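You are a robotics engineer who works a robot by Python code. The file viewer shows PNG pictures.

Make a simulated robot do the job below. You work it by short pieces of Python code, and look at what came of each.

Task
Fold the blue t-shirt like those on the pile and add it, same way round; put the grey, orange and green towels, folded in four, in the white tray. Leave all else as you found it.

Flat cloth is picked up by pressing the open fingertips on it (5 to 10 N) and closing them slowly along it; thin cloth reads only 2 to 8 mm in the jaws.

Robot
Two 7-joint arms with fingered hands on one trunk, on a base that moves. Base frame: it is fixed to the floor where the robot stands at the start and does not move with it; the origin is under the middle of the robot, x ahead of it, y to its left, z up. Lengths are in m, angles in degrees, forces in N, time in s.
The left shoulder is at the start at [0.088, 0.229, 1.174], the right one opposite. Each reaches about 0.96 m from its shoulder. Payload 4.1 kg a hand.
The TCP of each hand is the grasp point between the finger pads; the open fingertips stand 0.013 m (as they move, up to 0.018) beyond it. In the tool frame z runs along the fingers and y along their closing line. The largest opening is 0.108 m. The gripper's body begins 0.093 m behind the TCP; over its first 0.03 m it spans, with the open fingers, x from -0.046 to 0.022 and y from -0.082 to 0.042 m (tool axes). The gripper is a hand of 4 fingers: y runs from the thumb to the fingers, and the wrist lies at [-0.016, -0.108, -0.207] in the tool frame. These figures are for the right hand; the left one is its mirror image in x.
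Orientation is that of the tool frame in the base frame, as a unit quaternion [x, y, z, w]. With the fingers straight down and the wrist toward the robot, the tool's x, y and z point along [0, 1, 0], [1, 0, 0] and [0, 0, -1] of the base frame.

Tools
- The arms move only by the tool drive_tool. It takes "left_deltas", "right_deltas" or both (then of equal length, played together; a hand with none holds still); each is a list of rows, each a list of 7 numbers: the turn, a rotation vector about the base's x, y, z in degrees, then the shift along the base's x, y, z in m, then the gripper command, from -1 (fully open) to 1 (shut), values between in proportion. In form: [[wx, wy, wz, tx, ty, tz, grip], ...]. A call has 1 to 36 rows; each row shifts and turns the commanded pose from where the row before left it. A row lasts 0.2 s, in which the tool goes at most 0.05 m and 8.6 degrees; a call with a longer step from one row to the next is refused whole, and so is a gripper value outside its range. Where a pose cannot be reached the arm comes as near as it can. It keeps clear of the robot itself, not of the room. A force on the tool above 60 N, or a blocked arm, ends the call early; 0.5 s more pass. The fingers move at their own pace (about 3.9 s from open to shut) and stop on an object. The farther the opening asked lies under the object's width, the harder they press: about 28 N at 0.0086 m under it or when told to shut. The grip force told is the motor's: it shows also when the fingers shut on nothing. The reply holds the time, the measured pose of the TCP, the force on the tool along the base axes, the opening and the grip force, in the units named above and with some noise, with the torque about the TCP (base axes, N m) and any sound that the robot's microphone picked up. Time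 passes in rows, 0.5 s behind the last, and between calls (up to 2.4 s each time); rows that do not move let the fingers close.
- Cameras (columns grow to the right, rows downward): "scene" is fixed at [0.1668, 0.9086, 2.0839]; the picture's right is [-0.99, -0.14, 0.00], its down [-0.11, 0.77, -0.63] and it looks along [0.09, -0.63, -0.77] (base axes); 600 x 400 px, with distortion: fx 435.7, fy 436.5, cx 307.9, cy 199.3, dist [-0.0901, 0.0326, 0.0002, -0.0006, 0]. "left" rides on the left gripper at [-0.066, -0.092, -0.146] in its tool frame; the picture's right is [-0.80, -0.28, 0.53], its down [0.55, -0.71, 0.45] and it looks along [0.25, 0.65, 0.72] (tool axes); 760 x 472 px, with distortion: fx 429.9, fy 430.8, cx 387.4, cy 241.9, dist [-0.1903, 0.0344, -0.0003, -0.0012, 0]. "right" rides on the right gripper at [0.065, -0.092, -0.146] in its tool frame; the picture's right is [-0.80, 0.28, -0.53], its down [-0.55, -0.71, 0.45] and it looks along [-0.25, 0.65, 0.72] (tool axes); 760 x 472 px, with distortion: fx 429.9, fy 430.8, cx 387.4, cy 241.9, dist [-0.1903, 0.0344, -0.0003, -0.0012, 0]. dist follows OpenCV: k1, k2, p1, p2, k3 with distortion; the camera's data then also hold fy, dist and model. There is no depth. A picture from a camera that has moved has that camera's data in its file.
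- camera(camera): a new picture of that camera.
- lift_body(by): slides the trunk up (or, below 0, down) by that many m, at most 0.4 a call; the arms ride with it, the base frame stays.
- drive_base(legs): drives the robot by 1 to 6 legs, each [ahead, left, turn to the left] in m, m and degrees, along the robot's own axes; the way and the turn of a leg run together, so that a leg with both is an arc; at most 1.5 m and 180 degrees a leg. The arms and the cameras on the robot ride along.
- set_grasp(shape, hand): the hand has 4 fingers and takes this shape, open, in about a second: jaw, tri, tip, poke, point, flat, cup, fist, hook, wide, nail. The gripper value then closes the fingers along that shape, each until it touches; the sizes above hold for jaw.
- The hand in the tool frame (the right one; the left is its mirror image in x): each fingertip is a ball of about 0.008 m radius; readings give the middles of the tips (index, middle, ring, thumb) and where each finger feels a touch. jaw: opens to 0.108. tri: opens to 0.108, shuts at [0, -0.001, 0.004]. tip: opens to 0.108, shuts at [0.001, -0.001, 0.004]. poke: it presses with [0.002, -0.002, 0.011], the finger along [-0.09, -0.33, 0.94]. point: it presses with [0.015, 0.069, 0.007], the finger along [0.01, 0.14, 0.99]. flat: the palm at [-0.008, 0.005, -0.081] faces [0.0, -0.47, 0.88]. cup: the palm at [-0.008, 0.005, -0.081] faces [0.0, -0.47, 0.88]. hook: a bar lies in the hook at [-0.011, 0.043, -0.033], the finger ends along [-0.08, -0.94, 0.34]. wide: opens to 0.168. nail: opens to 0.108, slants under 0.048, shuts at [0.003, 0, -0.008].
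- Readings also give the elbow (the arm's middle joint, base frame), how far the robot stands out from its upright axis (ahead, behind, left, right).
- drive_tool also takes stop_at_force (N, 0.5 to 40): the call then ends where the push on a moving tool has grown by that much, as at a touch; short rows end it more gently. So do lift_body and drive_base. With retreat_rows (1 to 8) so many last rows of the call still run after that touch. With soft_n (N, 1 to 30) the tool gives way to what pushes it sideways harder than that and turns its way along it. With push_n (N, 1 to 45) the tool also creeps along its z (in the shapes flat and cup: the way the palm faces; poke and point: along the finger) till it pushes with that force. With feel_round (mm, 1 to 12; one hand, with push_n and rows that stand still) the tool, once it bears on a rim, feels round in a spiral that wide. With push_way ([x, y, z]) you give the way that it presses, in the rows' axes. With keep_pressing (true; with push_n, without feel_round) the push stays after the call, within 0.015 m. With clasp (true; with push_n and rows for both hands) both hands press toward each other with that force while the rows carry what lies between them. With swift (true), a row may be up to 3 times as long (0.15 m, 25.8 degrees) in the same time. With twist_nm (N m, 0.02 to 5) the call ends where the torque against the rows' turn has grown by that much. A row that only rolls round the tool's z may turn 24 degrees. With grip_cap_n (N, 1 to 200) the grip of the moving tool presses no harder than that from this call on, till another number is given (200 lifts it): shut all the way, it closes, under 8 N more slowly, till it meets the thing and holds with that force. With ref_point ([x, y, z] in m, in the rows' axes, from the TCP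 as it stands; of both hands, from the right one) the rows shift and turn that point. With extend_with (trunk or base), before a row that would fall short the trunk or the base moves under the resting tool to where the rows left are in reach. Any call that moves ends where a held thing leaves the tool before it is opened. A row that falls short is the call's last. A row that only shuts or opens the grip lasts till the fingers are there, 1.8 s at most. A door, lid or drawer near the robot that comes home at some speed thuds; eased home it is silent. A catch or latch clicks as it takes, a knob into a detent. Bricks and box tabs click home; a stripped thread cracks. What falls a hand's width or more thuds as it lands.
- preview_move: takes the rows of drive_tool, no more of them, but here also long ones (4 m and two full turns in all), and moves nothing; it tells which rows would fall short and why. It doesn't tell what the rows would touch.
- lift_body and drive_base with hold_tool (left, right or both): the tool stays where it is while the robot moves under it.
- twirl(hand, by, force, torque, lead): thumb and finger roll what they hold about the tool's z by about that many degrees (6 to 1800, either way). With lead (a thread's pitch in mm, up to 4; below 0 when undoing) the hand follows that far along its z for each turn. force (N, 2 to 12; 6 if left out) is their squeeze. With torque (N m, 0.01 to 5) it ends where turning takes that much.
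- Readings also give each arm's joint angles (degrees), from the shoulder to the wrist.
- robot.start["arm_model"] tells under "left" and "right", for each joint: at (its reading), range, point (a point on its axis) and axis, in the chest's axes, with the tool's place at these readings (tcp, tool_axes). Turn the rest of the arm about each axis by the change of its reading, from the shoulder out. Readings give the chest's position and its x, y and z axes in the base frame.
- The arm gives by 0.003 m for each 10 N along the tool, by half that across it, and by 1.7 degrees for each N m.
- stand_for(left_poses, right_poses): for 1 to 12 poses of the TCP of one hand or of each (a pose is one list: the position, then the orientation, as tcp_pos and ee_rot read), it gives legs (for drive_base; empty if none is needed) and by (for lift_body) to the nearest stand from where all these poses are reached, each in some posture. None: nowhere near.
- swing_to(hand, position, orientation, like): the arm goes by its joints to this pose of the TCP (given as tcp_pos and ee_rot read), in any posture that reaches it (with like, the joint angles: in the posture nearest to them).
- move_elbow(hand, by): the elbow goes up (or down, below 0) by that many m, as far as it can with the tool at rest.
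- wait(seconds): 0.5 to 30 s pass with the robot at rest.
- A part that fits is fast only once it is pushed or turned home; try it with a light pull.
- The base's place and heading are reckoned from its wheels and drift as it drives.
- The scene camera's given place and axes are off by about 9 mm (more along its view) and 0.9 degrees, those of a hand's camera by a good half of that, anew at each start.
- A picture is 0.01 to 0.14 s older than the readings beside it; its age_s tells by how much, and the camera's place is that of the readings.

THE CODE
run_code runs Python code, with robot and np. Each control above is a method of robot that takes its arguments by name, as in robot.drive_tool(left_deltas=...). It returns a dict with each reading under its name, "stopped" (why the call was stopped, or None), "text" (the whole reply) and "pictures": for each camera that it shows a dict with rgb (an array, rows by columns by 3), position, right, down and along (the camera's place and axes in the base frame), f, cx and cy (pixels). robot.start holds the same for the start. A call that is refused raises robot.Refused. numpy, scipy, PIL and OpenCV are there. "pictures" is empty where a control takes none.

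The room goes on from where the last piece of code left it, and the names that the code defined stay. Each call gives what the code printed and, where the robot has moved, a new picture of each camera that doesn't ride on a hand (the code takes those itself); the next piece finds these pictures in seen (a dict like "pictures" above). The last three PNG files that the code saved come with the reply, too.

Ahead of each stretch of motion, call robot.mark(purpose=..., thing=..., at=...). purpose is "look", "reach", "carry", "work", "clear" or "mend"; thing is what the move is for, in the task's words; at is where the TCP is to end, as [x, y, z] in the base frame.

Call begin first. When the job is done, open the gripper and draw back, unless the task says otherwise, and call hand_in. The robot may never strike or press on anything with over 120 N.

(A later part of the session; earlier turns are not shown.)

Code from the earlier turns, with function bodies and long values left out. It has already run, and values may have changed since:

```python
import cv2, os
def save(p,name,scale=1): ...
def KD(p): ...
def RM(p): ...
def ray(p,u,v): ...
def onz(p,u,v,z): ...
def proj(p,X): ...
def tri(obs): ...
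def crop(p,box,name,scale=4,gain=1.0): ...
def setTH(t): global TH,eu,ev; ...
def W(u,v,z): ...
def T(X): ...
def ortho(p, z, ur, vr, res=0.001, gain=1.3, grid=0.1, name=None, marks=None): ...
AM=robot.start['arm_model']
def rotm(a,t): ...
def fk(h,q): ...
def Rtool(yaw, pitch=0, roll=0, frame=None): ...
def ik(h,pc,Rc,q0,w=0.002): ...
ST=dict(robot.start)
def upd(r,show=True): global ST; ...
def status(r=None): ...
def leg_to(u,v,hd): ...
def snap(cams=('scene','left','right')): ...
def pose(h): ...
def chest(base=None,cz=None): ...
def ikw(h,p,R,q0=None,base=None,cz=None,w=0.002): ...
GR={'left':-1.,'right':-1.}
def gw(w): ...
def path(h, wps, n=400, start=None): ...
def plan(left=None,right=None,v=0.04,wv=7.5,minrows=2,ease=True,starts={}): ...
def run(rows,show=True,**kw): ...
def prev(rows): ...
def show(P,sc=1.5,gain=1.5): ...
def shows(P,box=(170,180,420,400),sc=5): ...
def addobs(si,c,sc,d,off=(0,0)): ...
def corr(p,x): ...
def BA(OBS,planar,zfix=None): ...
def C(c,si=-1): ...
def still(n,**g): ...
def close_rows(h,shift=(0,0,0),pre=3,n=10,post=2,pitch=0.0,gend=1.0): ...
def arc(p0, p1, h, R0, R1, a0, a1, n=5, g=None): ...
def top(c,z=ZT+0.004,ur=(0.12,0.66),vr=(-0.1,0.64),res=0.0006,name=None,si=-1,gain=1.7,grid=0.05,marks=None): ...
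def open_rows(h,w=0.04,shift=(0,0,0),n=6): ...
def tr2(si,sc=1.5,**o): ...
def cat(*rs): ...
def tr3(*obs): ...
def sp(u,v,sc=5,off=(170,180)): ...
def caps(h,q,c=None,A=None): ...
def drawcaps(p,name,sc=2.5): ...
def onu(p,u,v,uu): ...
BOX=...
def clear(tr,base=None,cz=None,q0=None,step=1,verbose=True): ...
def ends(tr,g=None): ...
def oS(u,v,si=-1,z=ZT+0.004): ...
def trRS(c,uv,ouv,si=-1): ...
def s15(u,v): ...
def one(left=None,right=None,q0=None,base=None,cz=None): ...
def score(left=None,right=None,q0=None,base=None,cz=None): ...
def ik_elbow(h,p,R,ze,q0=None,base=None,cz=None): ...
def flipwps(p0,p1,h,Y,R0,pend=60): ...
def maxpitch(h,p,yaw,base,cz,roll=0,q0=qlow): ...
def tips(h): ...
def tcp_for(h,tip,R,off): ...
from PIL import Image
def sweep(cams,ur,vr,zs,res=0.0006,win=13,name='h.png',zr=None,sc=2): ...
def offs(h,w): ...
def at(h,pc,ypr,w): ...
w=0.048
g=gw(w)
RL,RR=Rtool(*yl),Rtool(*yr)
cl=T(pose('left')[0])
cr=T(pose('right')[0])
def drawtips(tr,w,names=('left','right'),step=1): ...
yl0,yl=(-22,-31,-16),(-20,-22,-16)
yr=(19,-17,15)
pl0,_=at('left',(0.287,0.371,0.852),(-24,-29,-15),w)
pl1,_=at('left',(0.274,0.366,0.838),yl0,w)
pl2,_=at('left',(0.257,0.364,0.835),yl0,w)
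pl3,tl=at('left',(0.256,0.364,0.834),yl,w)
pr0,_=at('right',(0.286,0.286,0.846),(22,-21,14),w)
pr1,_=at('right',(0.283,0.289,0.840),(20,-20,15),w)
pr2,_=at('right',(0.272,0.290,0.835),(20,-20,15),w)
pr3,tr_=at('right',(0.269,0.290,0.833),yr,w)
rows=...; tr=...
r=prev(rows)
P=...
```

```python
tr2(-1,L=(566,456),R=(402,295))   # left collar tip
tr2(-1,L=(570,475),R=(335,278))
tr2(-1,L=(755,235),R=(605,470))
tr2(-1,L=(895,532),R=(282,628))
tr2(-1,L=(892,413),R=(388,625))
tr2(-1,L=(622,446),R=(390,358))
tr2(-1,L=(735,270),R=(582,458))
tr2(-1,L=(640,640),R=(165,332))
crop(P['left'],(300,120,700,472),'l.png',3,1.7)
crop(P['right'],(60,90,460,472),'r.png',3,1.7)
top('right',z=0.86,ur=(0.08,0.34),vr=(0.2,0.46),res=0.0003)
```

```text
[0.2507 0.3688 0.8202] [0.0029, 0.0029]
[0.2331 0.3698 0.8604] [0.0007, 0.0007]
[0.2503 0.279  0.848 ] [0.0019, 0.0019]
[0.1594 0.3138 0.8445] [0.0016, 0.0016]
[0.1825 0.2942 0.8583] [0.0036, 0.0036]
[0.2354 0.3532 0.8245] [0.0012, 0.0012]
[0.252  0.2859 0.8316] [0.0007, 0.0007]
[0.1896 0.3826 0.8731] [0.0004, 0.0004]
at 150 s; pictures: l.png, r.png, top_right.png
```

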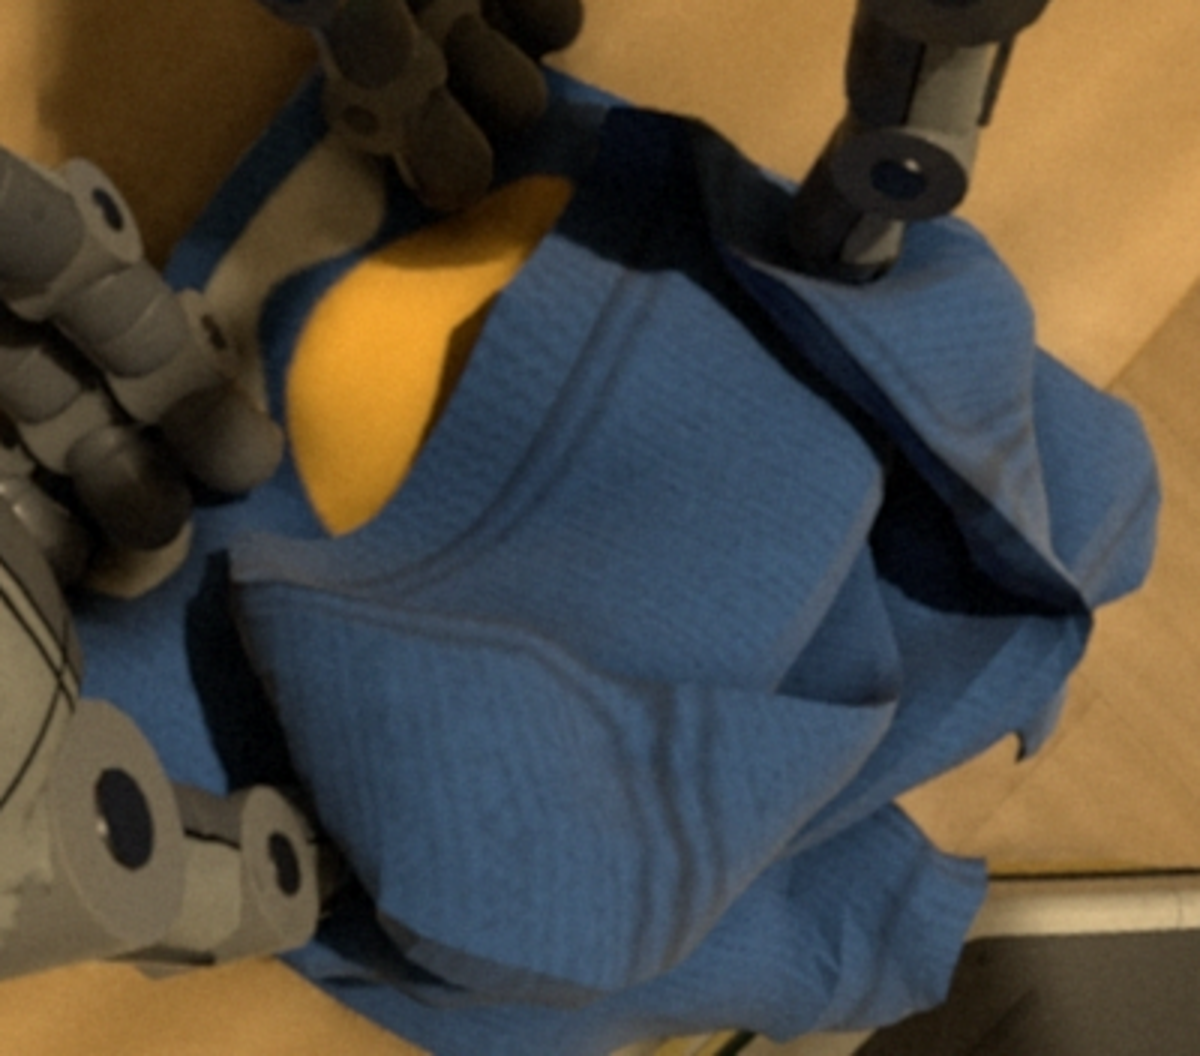

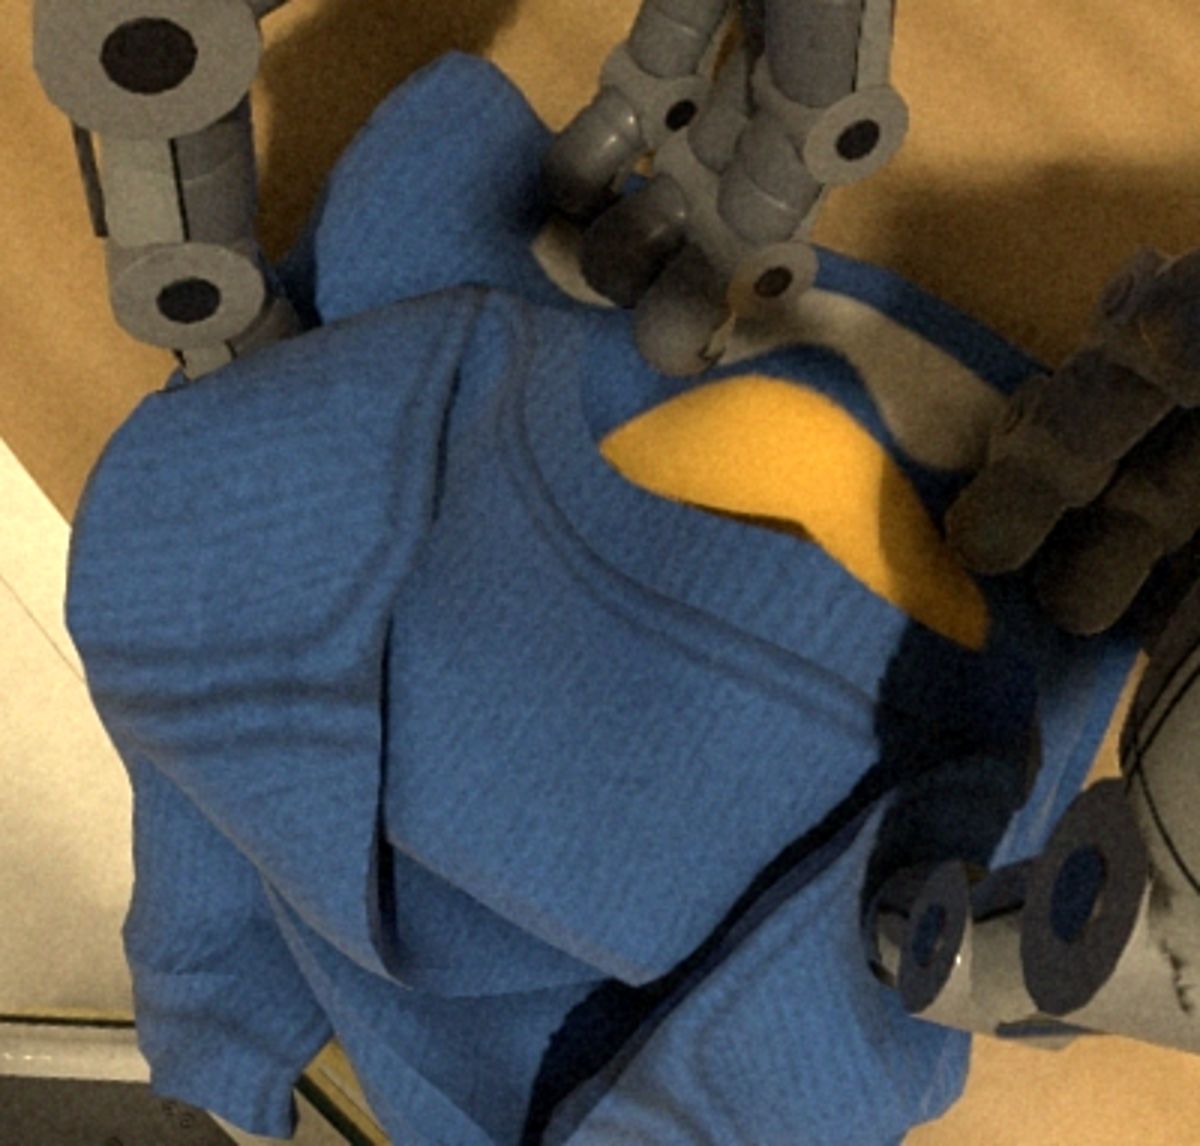

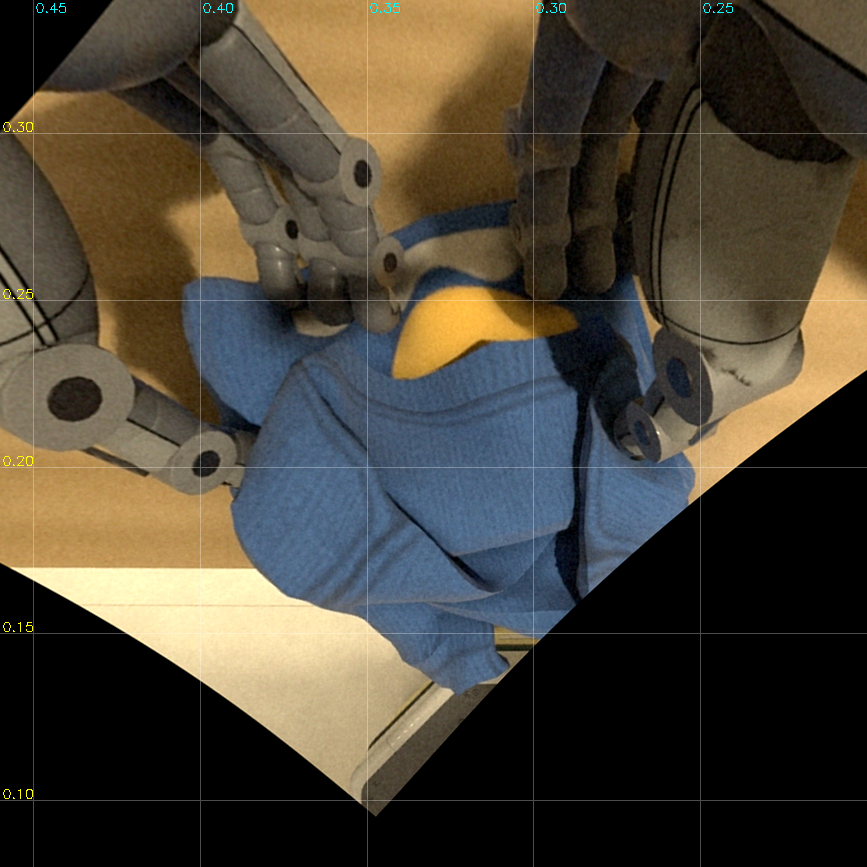

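```python
cl=T(pose('left')[0]);cr=T(pose('right')[0])
rows,tr=plan(left=[(cl+[0.10,0.012,0],None,None)],right=[(cr+[0.08,0.012,0],None,None)],v=0.012)
clear(tr);r=prev(rows)
print(BOX)
```

```text
n 11 short {} {('right', 'shelf'): (np.float64(0.05), 'wrist', 10), 'arms': (np.float64(0.031), 'cam', 'cam', 0)} {'left': array([  58.,   31.,  -38.,   71., -115.,   84., -154.]), 'right': array([  57.,   32.,  -41.,   77., -117.,   80., -150.])}
10 rows; every row is in reach
left fingertips at the last pose, as now bent (base frame): [[0.227, 0.459, 0.839], [0.226, 0.476, 0.834], [0.227, 0.494, 0.833], [0.168, 0.473, 0.861]]
right fingertips at the last pose, as now bent (base frame): [[0.237, 0.399, 0.836], [0.247, 0.384, 0.831], [0.258, 0.37, 0.831], [0.195, 0.354, 0.853]]
{'shelf': ([0.393, -0.39, 1.137], [0.62, 0.119, 1.157]), 'wall': ([0.611, -2, 0], [1, 2, 3]), 'table': ([0.162, -0.22, 0.78], [0.62, 0.6, 0.813]), 'pile': ([0.197, -0.03, 0.8], [0.39, 0.14, 0.852]), 'brk1': ([0.5, 0.06, 1.06], [0.62, 0.1, 1.14]), 'brk2': ([0.5, -0.37, 1.06], [0.62, -0.19, 1.14]), 'towels': ([0.4, -0.39, 1.157], [0.62, 0.11, 1.21])}
at 150 s; pictures: scene
```

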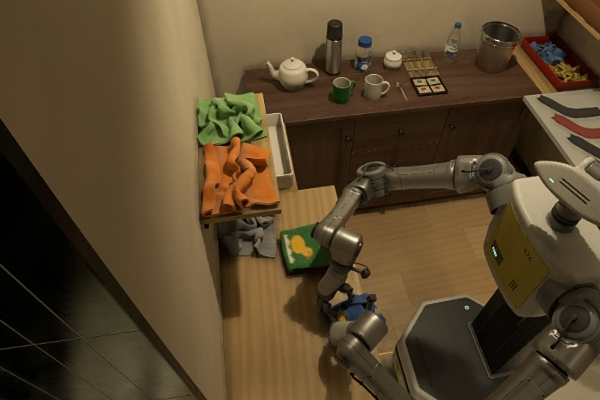

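```python
robot.mark(purpose='mend',thing='blue t-shirt',at=list(W(*(cl+[0.10,0.012,0]))))
r=run(cat(still(4,left=None,right=None),rows),push_n=3.5,push_way=[0,0,-1])
print(r['text'][:600])
print(tips('left'),tips('right'))
P=snap();show(P)
top('right',z=0.84,ur=(0.12,0.42),vr=(0.2,0.48),res=0.00035)
```

```text
t=153.2 stopped=None
 L uvz=[0.332  0.387  0.8434] w=0.0475 gf=0.1 F=[-1.7 -0.4  2.8] q=[  58   31  -40   71 -114   82 -154] elb=[0.09 0.69 1.01]
 R uvz=[0.3223 0.2908 0.8434] w=0.0479 gf=0.3 F=[-2.4 -1.1  3.3] q=[  57   33  -42   78 -117   79 -149] elb=[ 0.08 -0.04  1.  ]
 base uv=[-0.332  0.334] hd=17.3 chest z=1.147
clock: 153.2
left_tcp_pos: [0.1994, 0.4693, 0.8434]
left_ee_rot: [0.682, 0.693, -0.23, -0.042]
left_wrist_force: [-1.7, -0.4, 2.8]
left_moment: [-0.08, -0.05, -0.04]
left_grip_width: 0.0475
left_gripper_force: 0.1
left_shape: jaw
left_fingertips: [[-0.0088, 0.0312, 0.0037], [0.0094, 0.0301, 0.0037], [0.0269, 0.0319, 0.0001], [0.0031, -0.0311, 0.0023]]
left_joint angles: [58.2, 31.3, -40.1, 70.9, -114.1, 82.5, -154.0]
left_elbow: [-0.121, 0.688, 1.009]
right_tcp_pos: [0.2193, 0.3746, 0.8434]
right_ee_rot: [0.46, 0.866, -0.073, -0.183]
right_wrist_force: [-2.4, -1.1, 3.3]
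right_moment: [0.03, -0
[array([0.3555, 0.3685, 0.8306]), array([0.3587, 0.3859, 0.8264]), array([0.3659, 0.4023, 0.8244]), array([0.3046, 0.3994, 0.8523])] [array([0.3473, 0.3091, 0.8329]), array([0.3515, 0.2917, 0.8284]), array([0.3581, 0.2755, 0.8273]), array([0.2936, 0.2787, 0.8495])]
snap 42
at 153 s; pictures: scene, l.png, r.png, top_right.png
```

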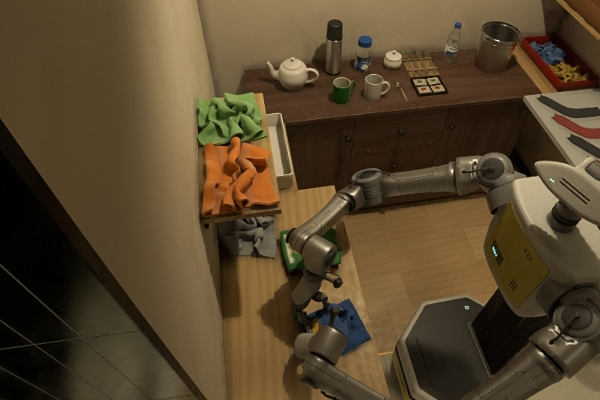

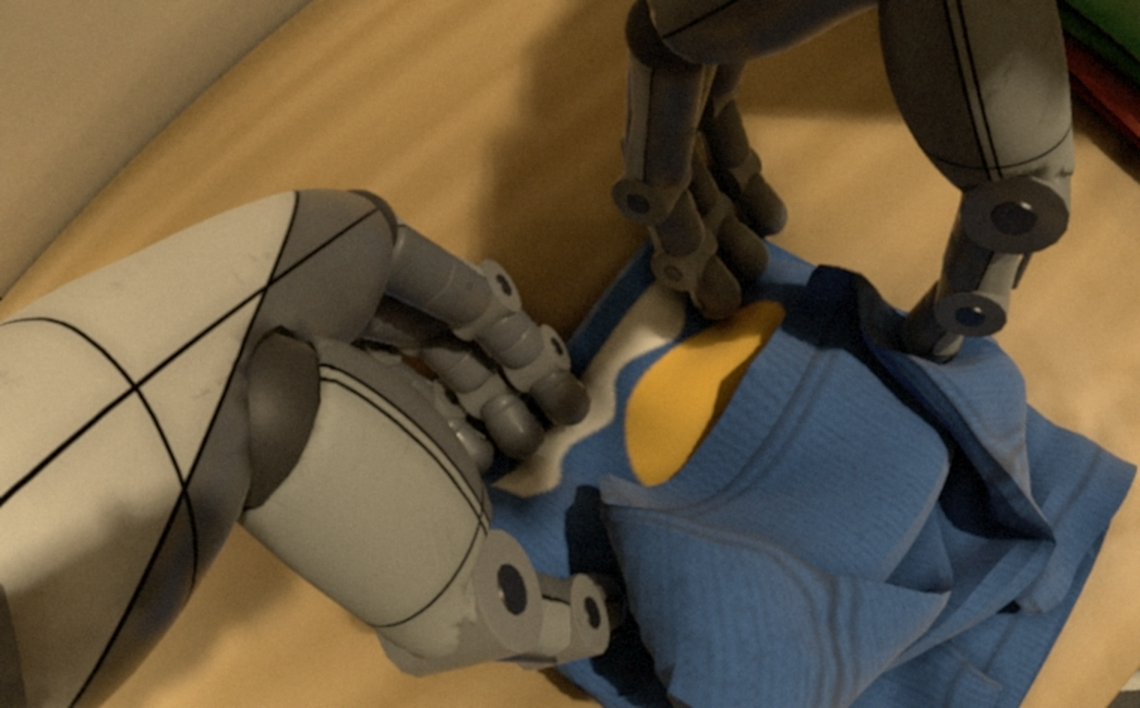

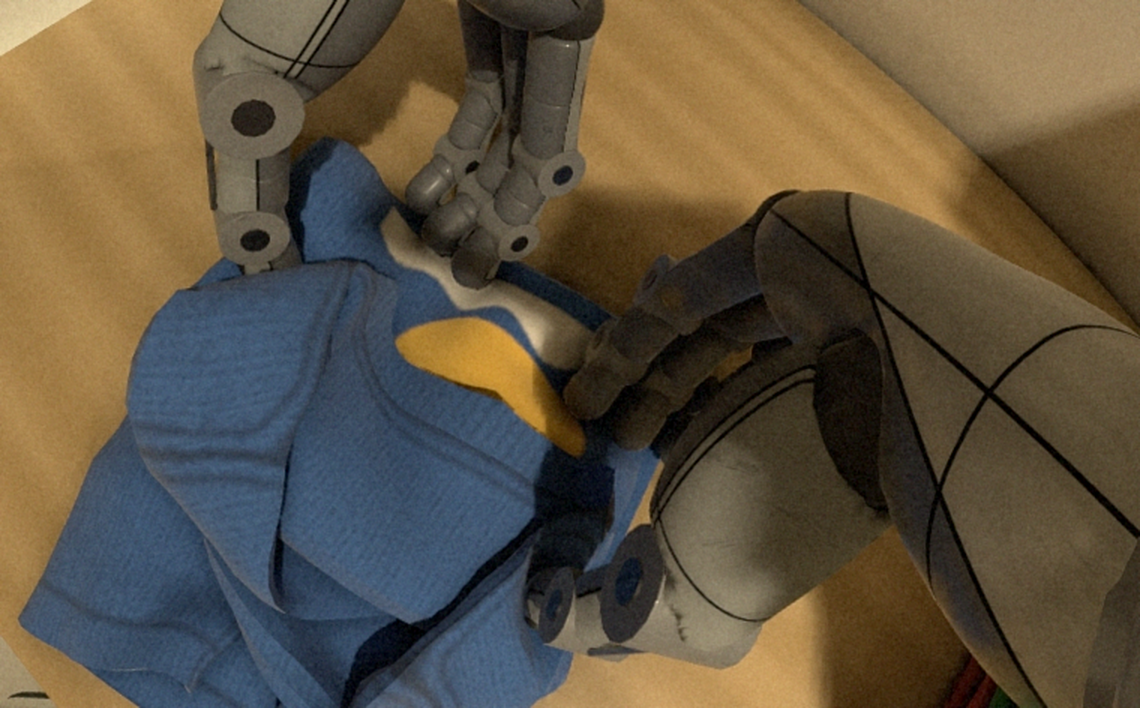

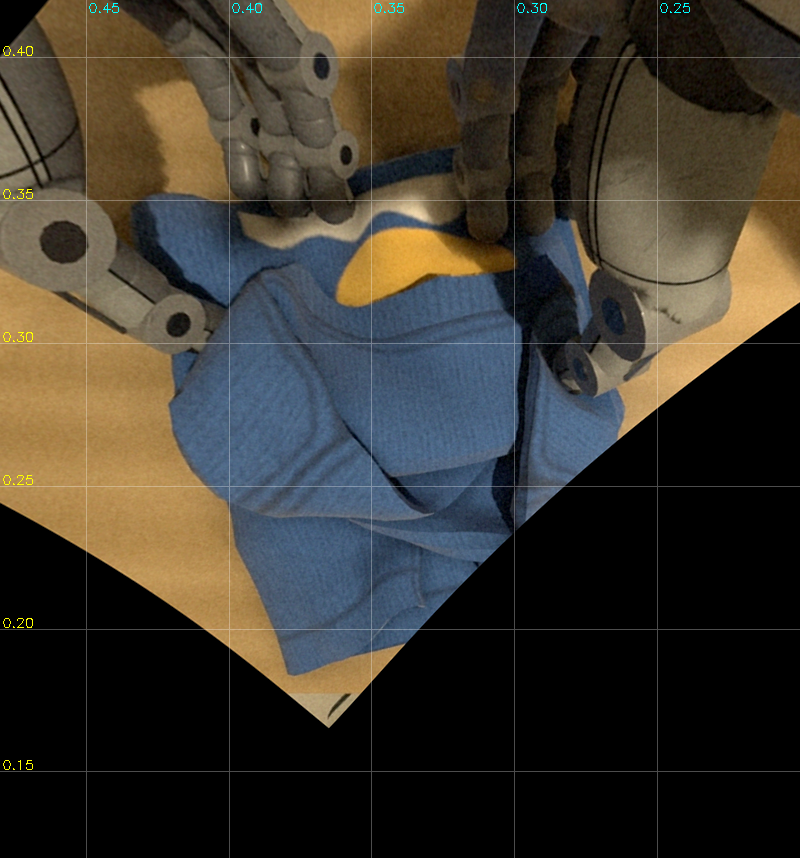

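```python
tr2(-1,L=(603,477),R=(393,283))
tr2(-1,L=(606,503),R=(352,264))
tr2(-1,L=(670,695),R=(178,291))
tr2(-1,L=(818,268),R=(612,470))
tr2(-1,L=(648,486),R=(397,343))
tr2(-1,L=(950,592),R=(280,610))
print(AM['left']['range'])
for y in [(-15,-30,-16),(-8,-32,-18),(0,-35,-18),(-20,-33,-16)]:
    p,t=at('left',(0.315,0.385,0.843),y,0.056);print(y,p.round(3),t.round(3).tolist());one(left=(p,y))
crop(P['left'],(300,120,760,472),'l.png',2.6,1.7)
crop(P['right'],(0,70,460,472),'r.png',2.6,1.7)
```

```text
[0.3289 0.3769 0.838 ] [0.0011, 0.0011]
[0.3194 0.3804 0.8586] [0.0019, 0.0019]
[0.2778 0.3968 0.8761] [0.0002, 0.0002]
[0.3291 0.2896 0.8469] [0.0007, 0.0007]
[0.3208 0.3687 0.8163] [0.0008, 0.0008]
[0.2408 0.3291 0.8437] [0.0001, 0.0001]
[[-66.0, 170.0], [-23.0, 147.0], [-147.0, 147.0], [2.0, 144.0], [-164.0, 164.0], [-115.0, 115.0], [-172.0, 172.0]]
(-15, -30, -16) [0.289 0.394 0.867] [[0.314, 0.376, 0.845], [0.316, 0.394, 0.841], [0.32, 0.412, 0.84], [0.256, 0.403, 0.88]]
n 1 short {} {('right', 'shelf'): (np.float64(0.053), 'wrist', 0), 'arms': (np.float64(0.034), 'cam', 'cam', 0)} {'left': array([  59.,   33.,  -41.,   76., -111.,   91., -144.])}
(-8, -32, -18) [0.289 0.39  0.868] [[0.315, 0.376, 0.845], [0.315, 0.394, 0.841], [0.316, 0.412, 0.839], [0.256, 0.395, 0.882]]
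n 1 short {} {('right', 'shelf'): (np.float64(0.053), 'wrist', 0), 'arms': (np.float64(0.038), 'cam', 'cam', 0)} {'left': array([  58.,   33.,  -40.,   76., -111.,   91., -136.])}
(0, -35, -18) [0.289 0.387 0.869] [[0.317, 0.376, 0.845], [0.313, 0.394, 0.841], [0.312, 0.412, 0.839], [0.257, 0.387, 0.885]]
n 1 short {} {('right', 'shelf'): (np.float64(0.053), 'wrist', 0), 'arms': (np.float64(0.04), 'cam', 'cam', 0)} {'left': array([  58.,   33.,  -39.,   76., -111.,   92., -128.])}
(-20, -33, -16) [0.291 0.395 0.868] [[0.313, 0.376, 0.845], [0.317, 0.394, 0.841], [0.323, 0.412, 0.84], [0.26, 0.407, 0.883]]
n 1 short {} {('right', 'shelf'): (np.float64(0.053), 'wrist', 0), 'arms': (np.float64(0.036), 'cam', 'cam', 0)} {'left': array([  61.,   32.,  -42.,   71., -108.,   93., -150.])}
at 153 s; pictures: l.png, r.png
```

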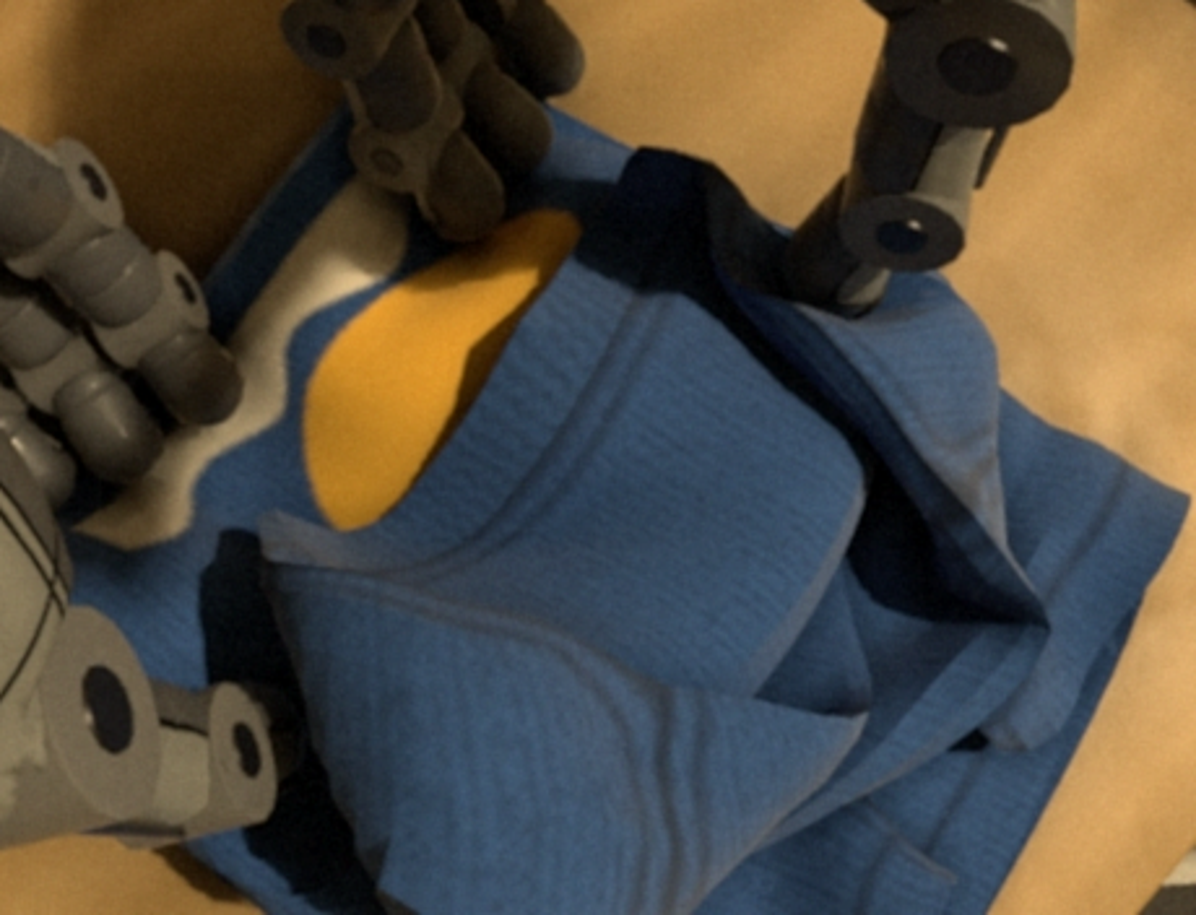

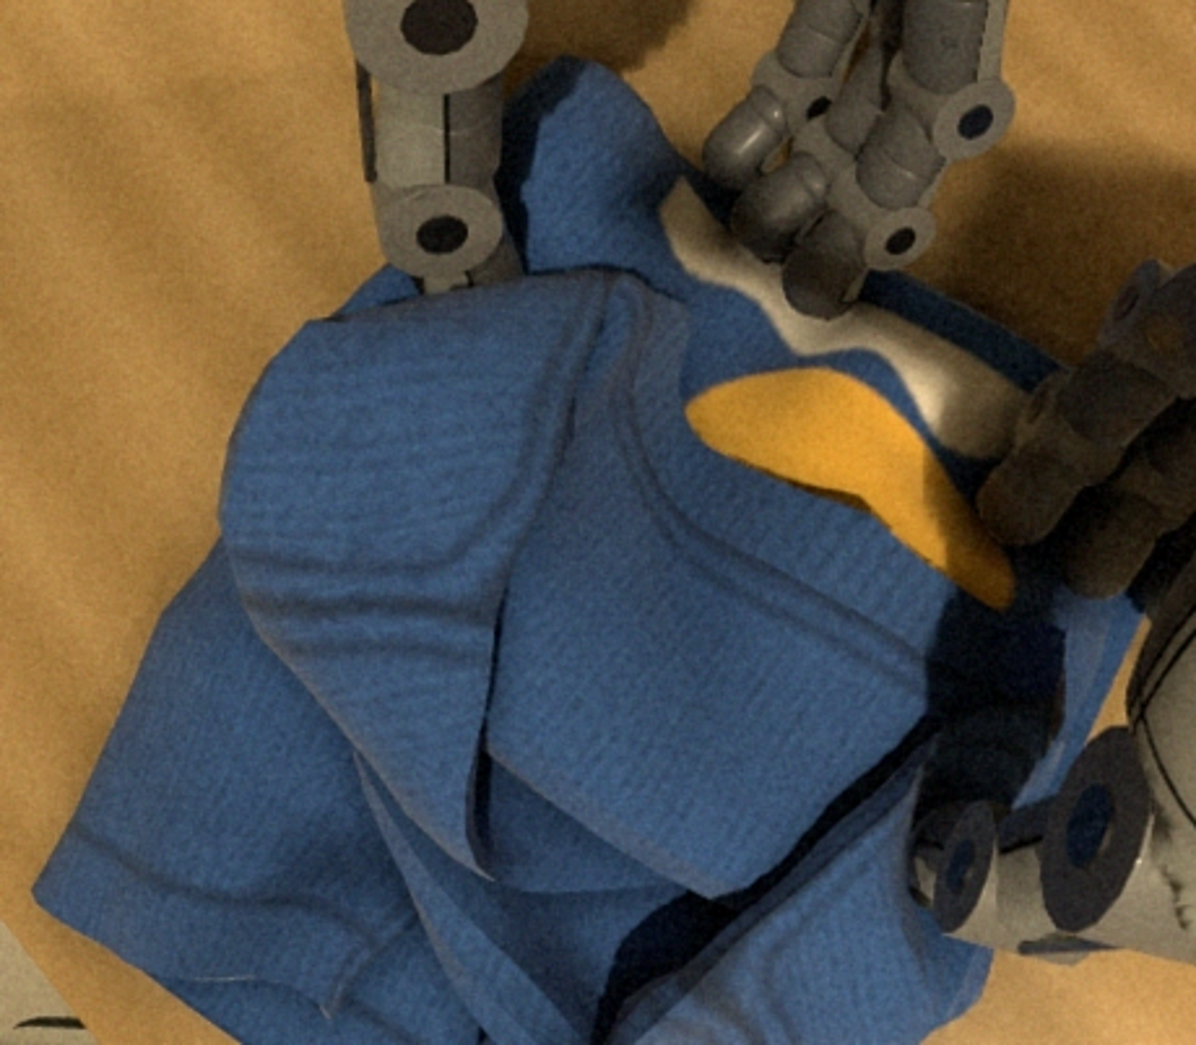

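```python
w=0.054;g=gw(w);y=(-6,-35,-19)
cl=T(pose('left')[0])
p1,_=at('left',(0.357,0.396,0.845),(-20,-26,-16),0.048)
p2,_=at('left',(0.352,0.394,0.858),(-14,-33,-18),w)
p3,_=at('left',(0.343,0.379,0.849),y,w)
p4,t=at('left',(0.320,0.377,0.842),y,w)
print(t.round(3).tolist())
rows,tr=plan(left=[(cl+[0.003,0.014,0.005],None,None),(p1+[0,0.004,0.008],Rtool(-20,-26,-16),None),(p2,Rtool(-14,-33,-18),g),(p3,Rtool(*y),g),(p4,Rtool(*y),g)],v=0.009,wv=4)
clear(tr);r=prev(rows)
th=np.array([T(tr['left'][0][i]+tr['left'][1][i]@offs('left',w)[3]) for i in range(len(tr['left'][0]))]);print(th.round(3).tolist())
if 'every row' in r['text']:
    robot.mark(purpose='mend',thing='blue t-shirt',at=list(W(*p4)))
    run(rows)
    print(tips('left'))
    P=snap();show(P)
```

```text
[[0.321, 0.368, 0.845], [0.319, 0.386, 0.839], [0.32, 0.404, 0.838], [0.264, 0.385, 0.883]]
n 16 short {} {('right', 'shelf'): (np.float64(0.053), 'wrist', 0), 'arms': (np.float64(0.037), 'cam', 'cam', 0)} {'left': array([  59.,   31.,  -39.,   72., -110.,   92., -135.])}
15 rows; every row is in reach
left fingertips at the last pose, as now bent (base frame): [[0.193, 0.448, 0.848], [0.186, 0.465, 0.843], [0.182, 0.482, 0.841], [0.138, 0.449, 0.881]]
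[[0.3, 0.399, 0.852], [0.301, 0.402, 0.852], [0.302, 0.409, 0.854], [0.303, 0.415, 0.859], [0.303, 0.418, 0.868], [0.302, 0.421, 0.876], [0.301, 0.422, 0.885], [0.3, 0.419, 0.891], [0.297, 0.413, 0.896], [0.295, 0.406, 0.897], [0.291, 0.397, 0.894], [0.288, 0.389, 0.891], [0.282, 0.384, 0.888], [0.274, 0.384, 0.886], [0.267, 0.384, 0.884], [0.264, 0.385, 0.883]]
t=156.9 stopped=None
 L uvz=[0.2952 0.3815 0.8662] w=0.0529 gf=0.0 F=[-2.3  0.7 -1.1] q=[  59   32  -39   73 -110   92 -134] elb=[0.09 0.69 1.01]
 R uvz=[0.3229 0.2911 0.8435] w=0.0475 gf=0.0 F=[-2.5 -0.9  3. ] q=[  57   33  -42   78 -117   79 -149] elb=[ 0.08 -0.04  1.  ]
 base uv=[-0.332  0.334] hd=17.3 chest z=1.146
[array([0.3215, 0.3689, 0.8463]), array([0.32  , 0.387 , 0.8407]), array([0.3214, 0.4044, 0.8389]), array([0.2649, 0.3861, 0.883 ])]
snap 43
at 157 s; pictures: scene, l.png, r.png
```

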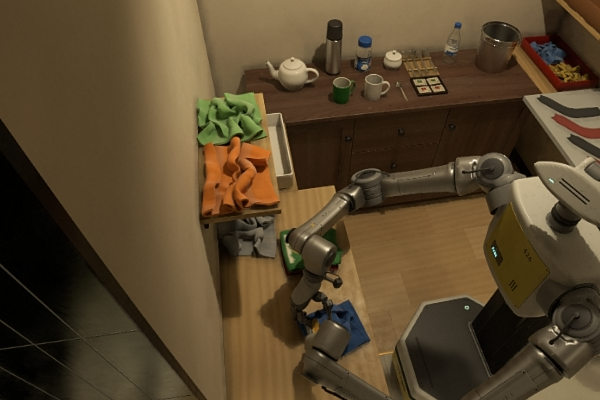

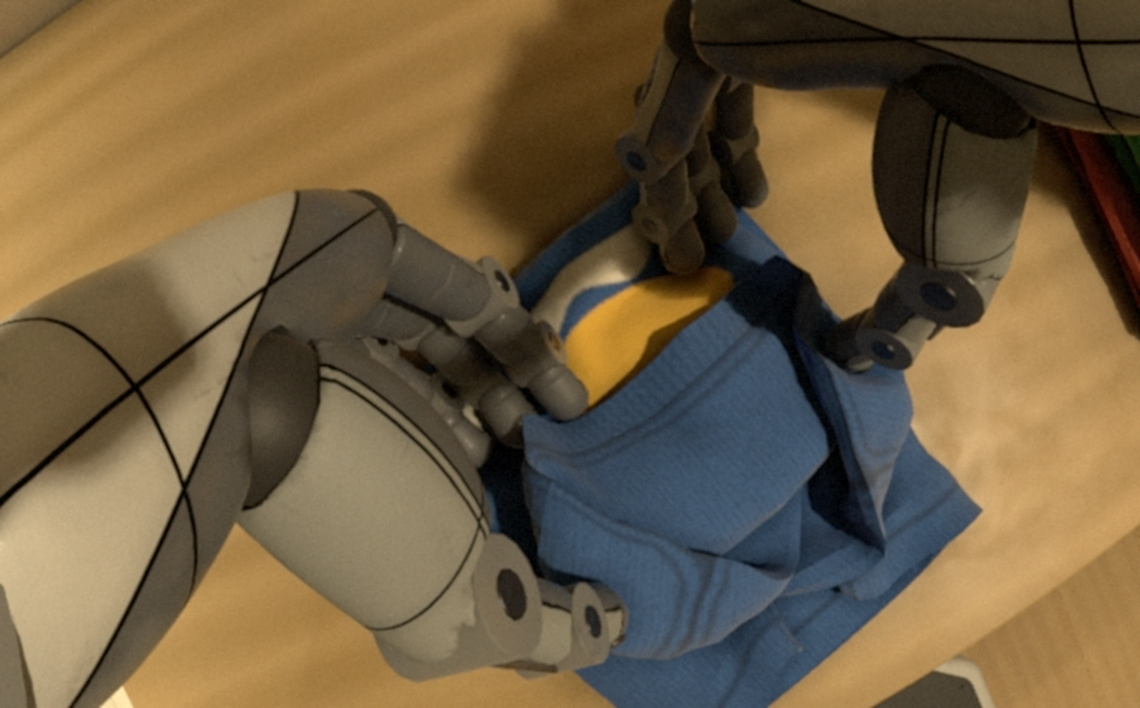

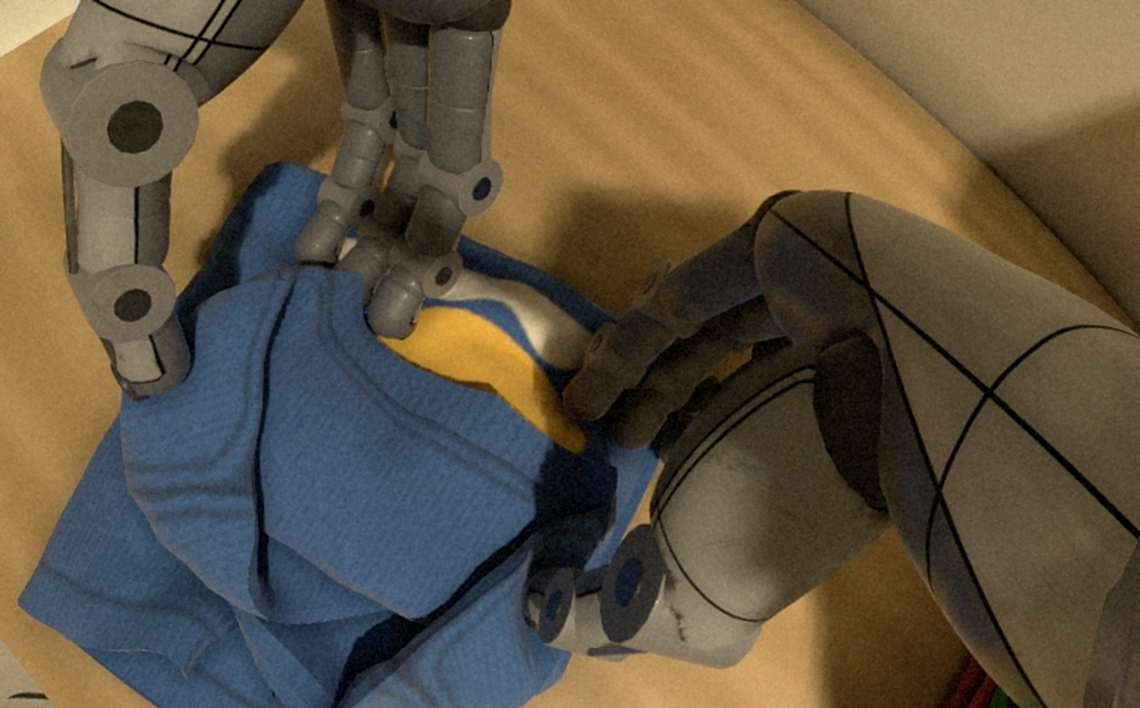

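```python
tr2(-1,L=(523,416),R=(363,276))
tr2(-1,L=(527,465),R=(303,265))
tr2(-1,L=(555,420),R=(370,325))
tr2(-1,L=(772,257),R=(616,468))
# fingertip check
tr2(-1,L=(565,398),R=(392,315))
crop(P['left'],(290,200,470,460),'l.png',4.5,1.9)
crop(P['right'],(60,110,330,310),'r.png',4.5,1.9)
```

```text
[0.323  0.3858 0.8385] [0.0003, 0.0003]
[0.3079 0.389  0.8613] [0.0002, 0.0002]
[0.3174 0.3784 0.8218] [0.0001, 0.0001]
[0.3308 0.2897 0.8449] [0.0002, 0.0002]
[0.3218 0.3712 0.8344] [0.0001, 0.0001]
at 157 s; pictures: l.png, r.png
```

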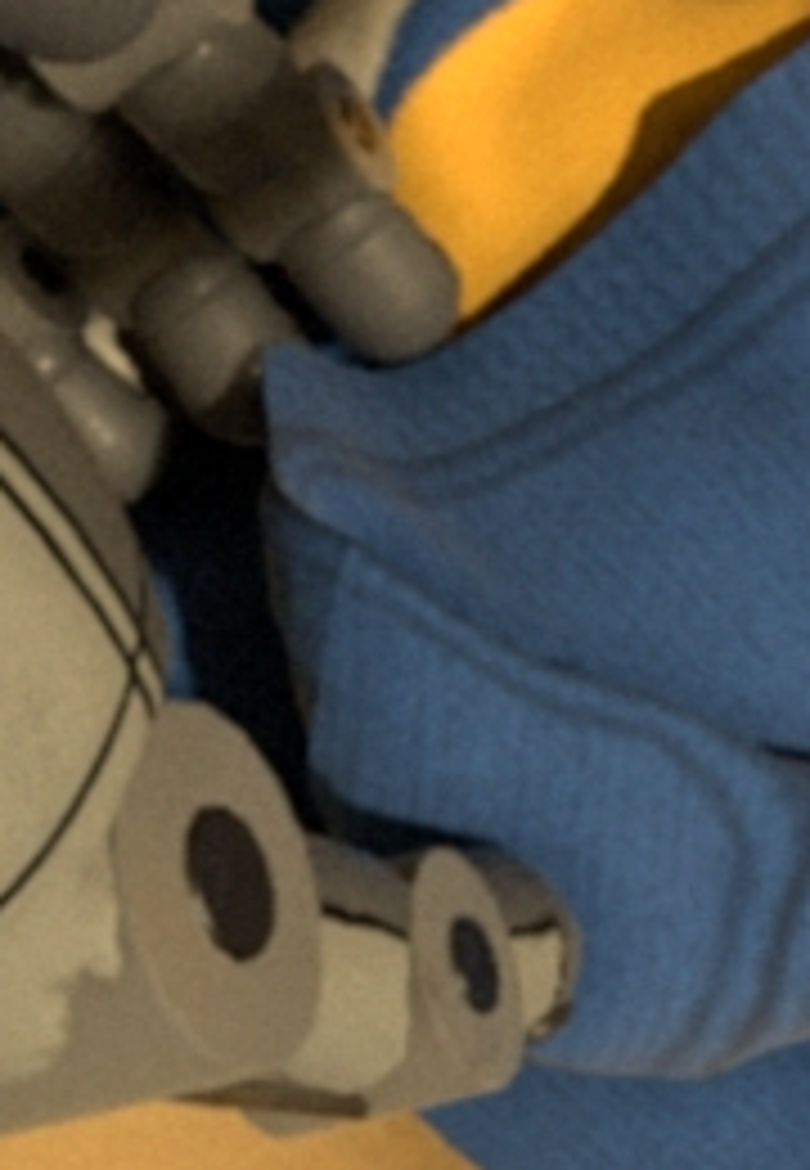

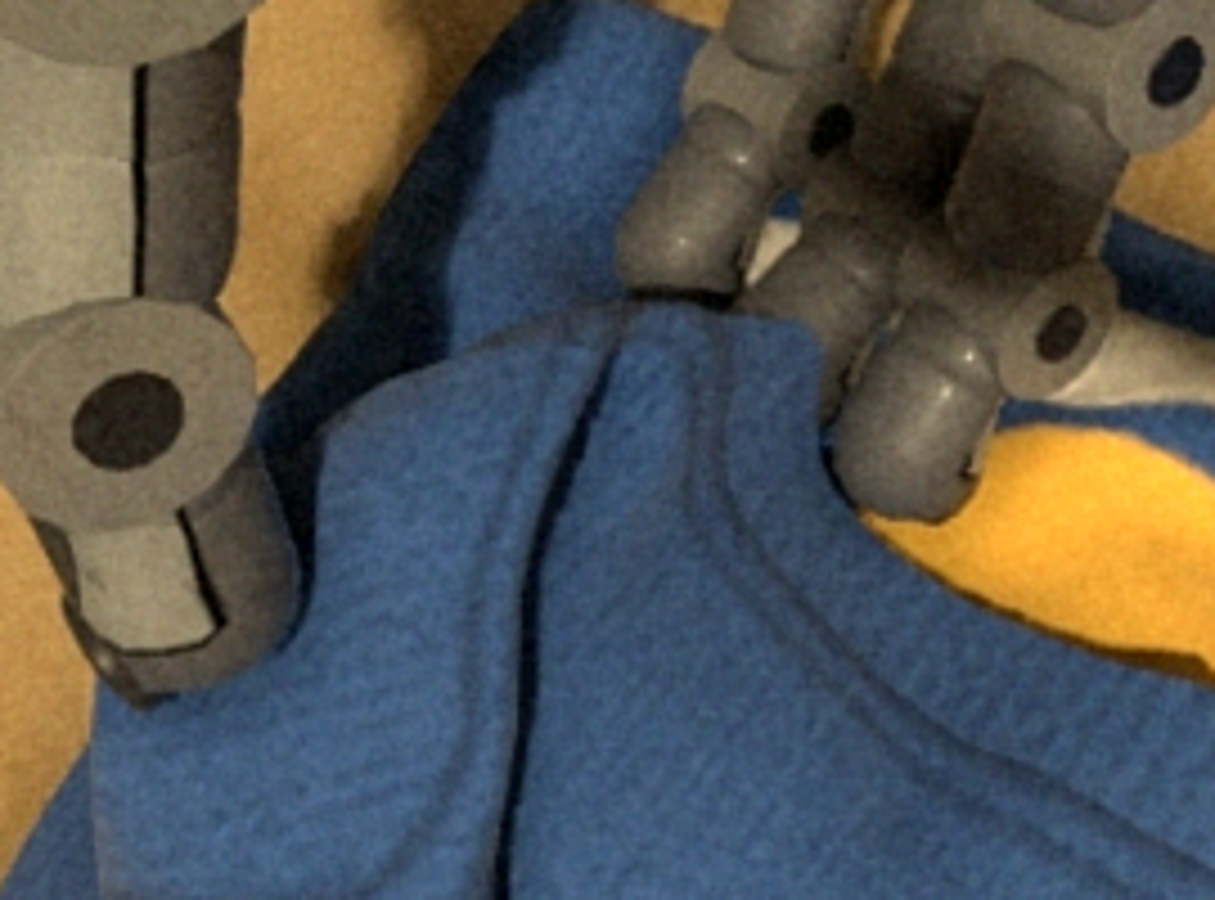

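```python
def thumb_close(h,w0,w1,n,extra=(0,0,0)):
    _,R=pose(h);d=R[:,1]*(w0-w1)/2+W(*extra)
    return [[0,0,0]+list(d/n)+[gw(w0+(w1-w0)*(i+1)/n)] for i in range(n)]
L=[[0,0,0]+list(W(0.001,0.001,-0.0035))+[GR['left']] for _ in range(2)]+thumb_close('left',0.054,0.032,6)
R_=[[0,0,0]+list(W(-0.001,0.001,0.0008))+[GR['right']] for _ in range(2)]+thumb_close('right',0.048,0.024,6,(0,0.002,0.001))
robot.mark(purpose='mend',thing='blue t-shirt',at=list(pose('left')[0]+np.array(L)[:,3:6].sum(0)))
run(dict(left_deltas=L,right_deltas=R_))
print(tips('left'),tips('right'))
P=snap();show(P)
```

```text
t=159.4 stopped=None
 L uvz=[0.3058 0.383  0.8537] w=0.0333 gf=0.0 F=[-3.2  0.6  1.7] q=[  59   31  -40   70 -111   91 -136] elb=[0.1  0.69 1.01]
 R uvz=[0.3311 0.2987 0.8414] w=0.0205 gf=1.6 F=[ 0.  -0.8  0.7] q=[  58   32  -42   76 -117   78 -150] elb=[ 0.09 -0.03  1.01]
 base uv=[-0.332  0.334] hd=17.3 chest z=1.146
[array([0.3234, 0.371 , 0.8393]), array([0.3223, 0.3898, 0.8343]), array([0.3223, 0.4076, 0.8325]), array([0.2848, 0.386 , 0.8643])] [array([0.3417, 0.3115, 0.8354]), array([0.3481, 0.296 , 0.8296]), array([0.3504, 0.2763, 0.831 ]), array([0.3183, 0.2956, 0.844 ])]
snap 44
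at 160 s; pictures: scene, l.png, r.png
```

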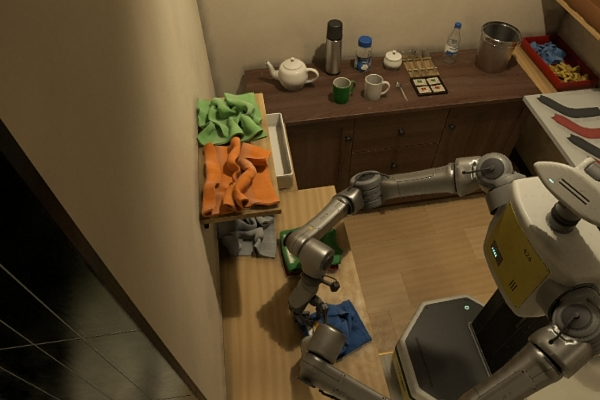

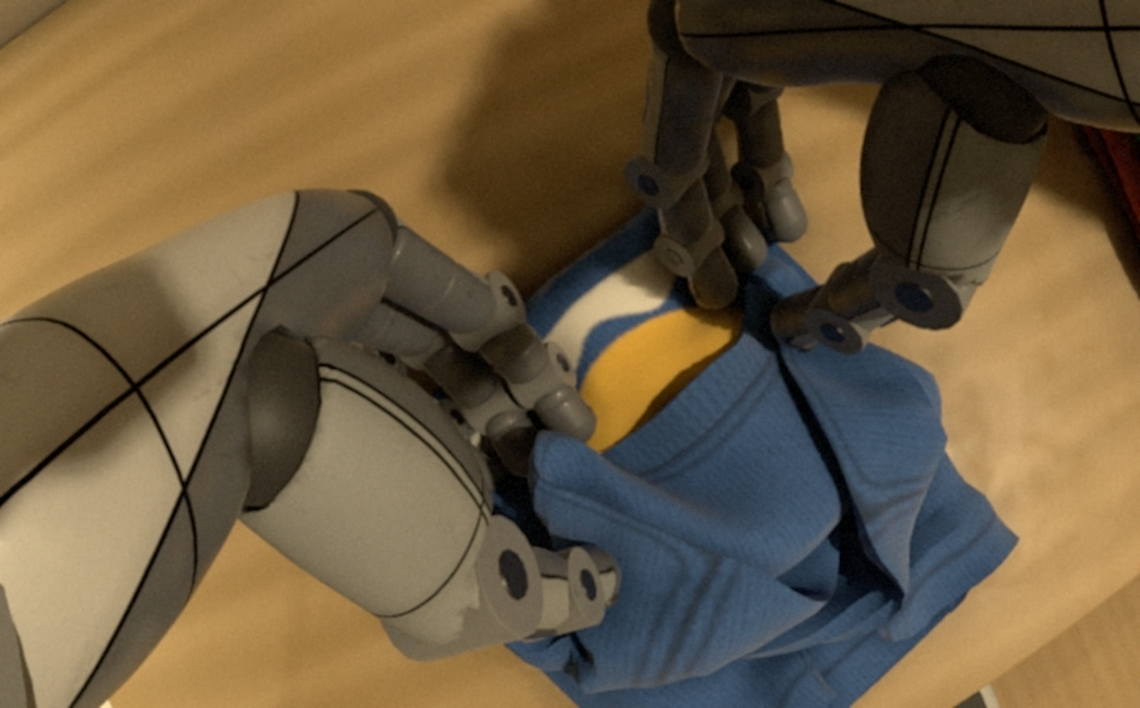

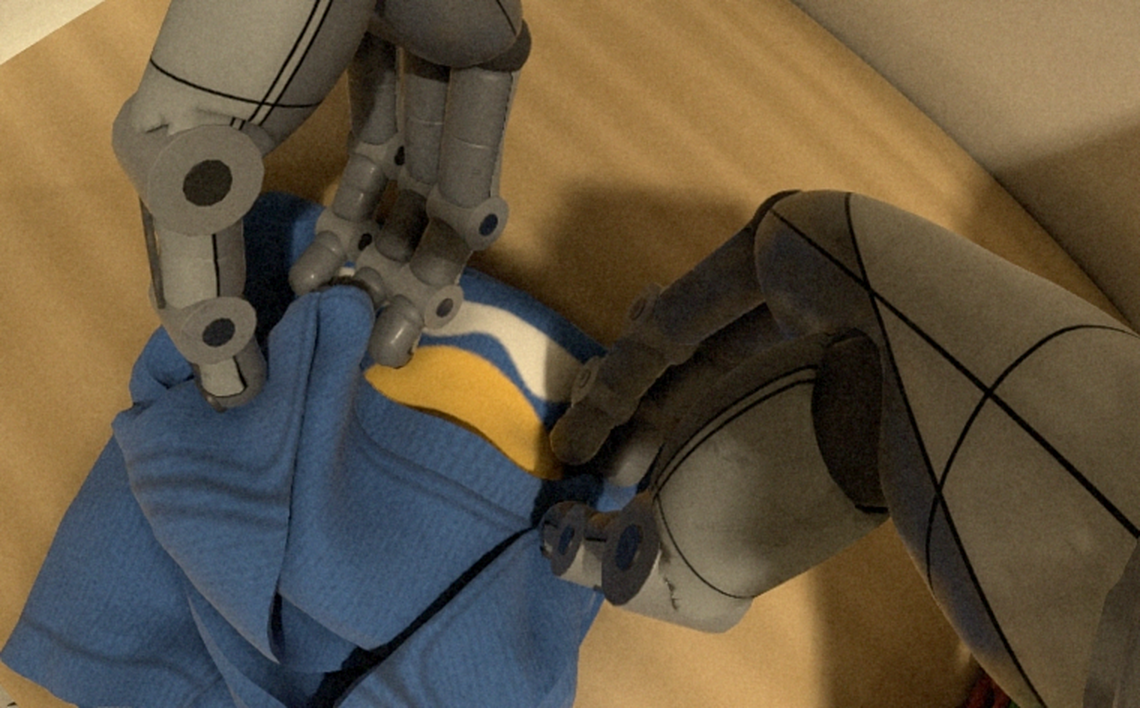

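```python
crop(P['left'],(420,100,640,300),'l.png',5,2.6)
crop(P['right'],(320,220,480,420),'r.png',5,2.8)
crop(P['right'],(80,130,330,330),'r2.png',4.5,2.0)
```

```text
at 160 s; pictures: l.png, r.png, r2.png
```

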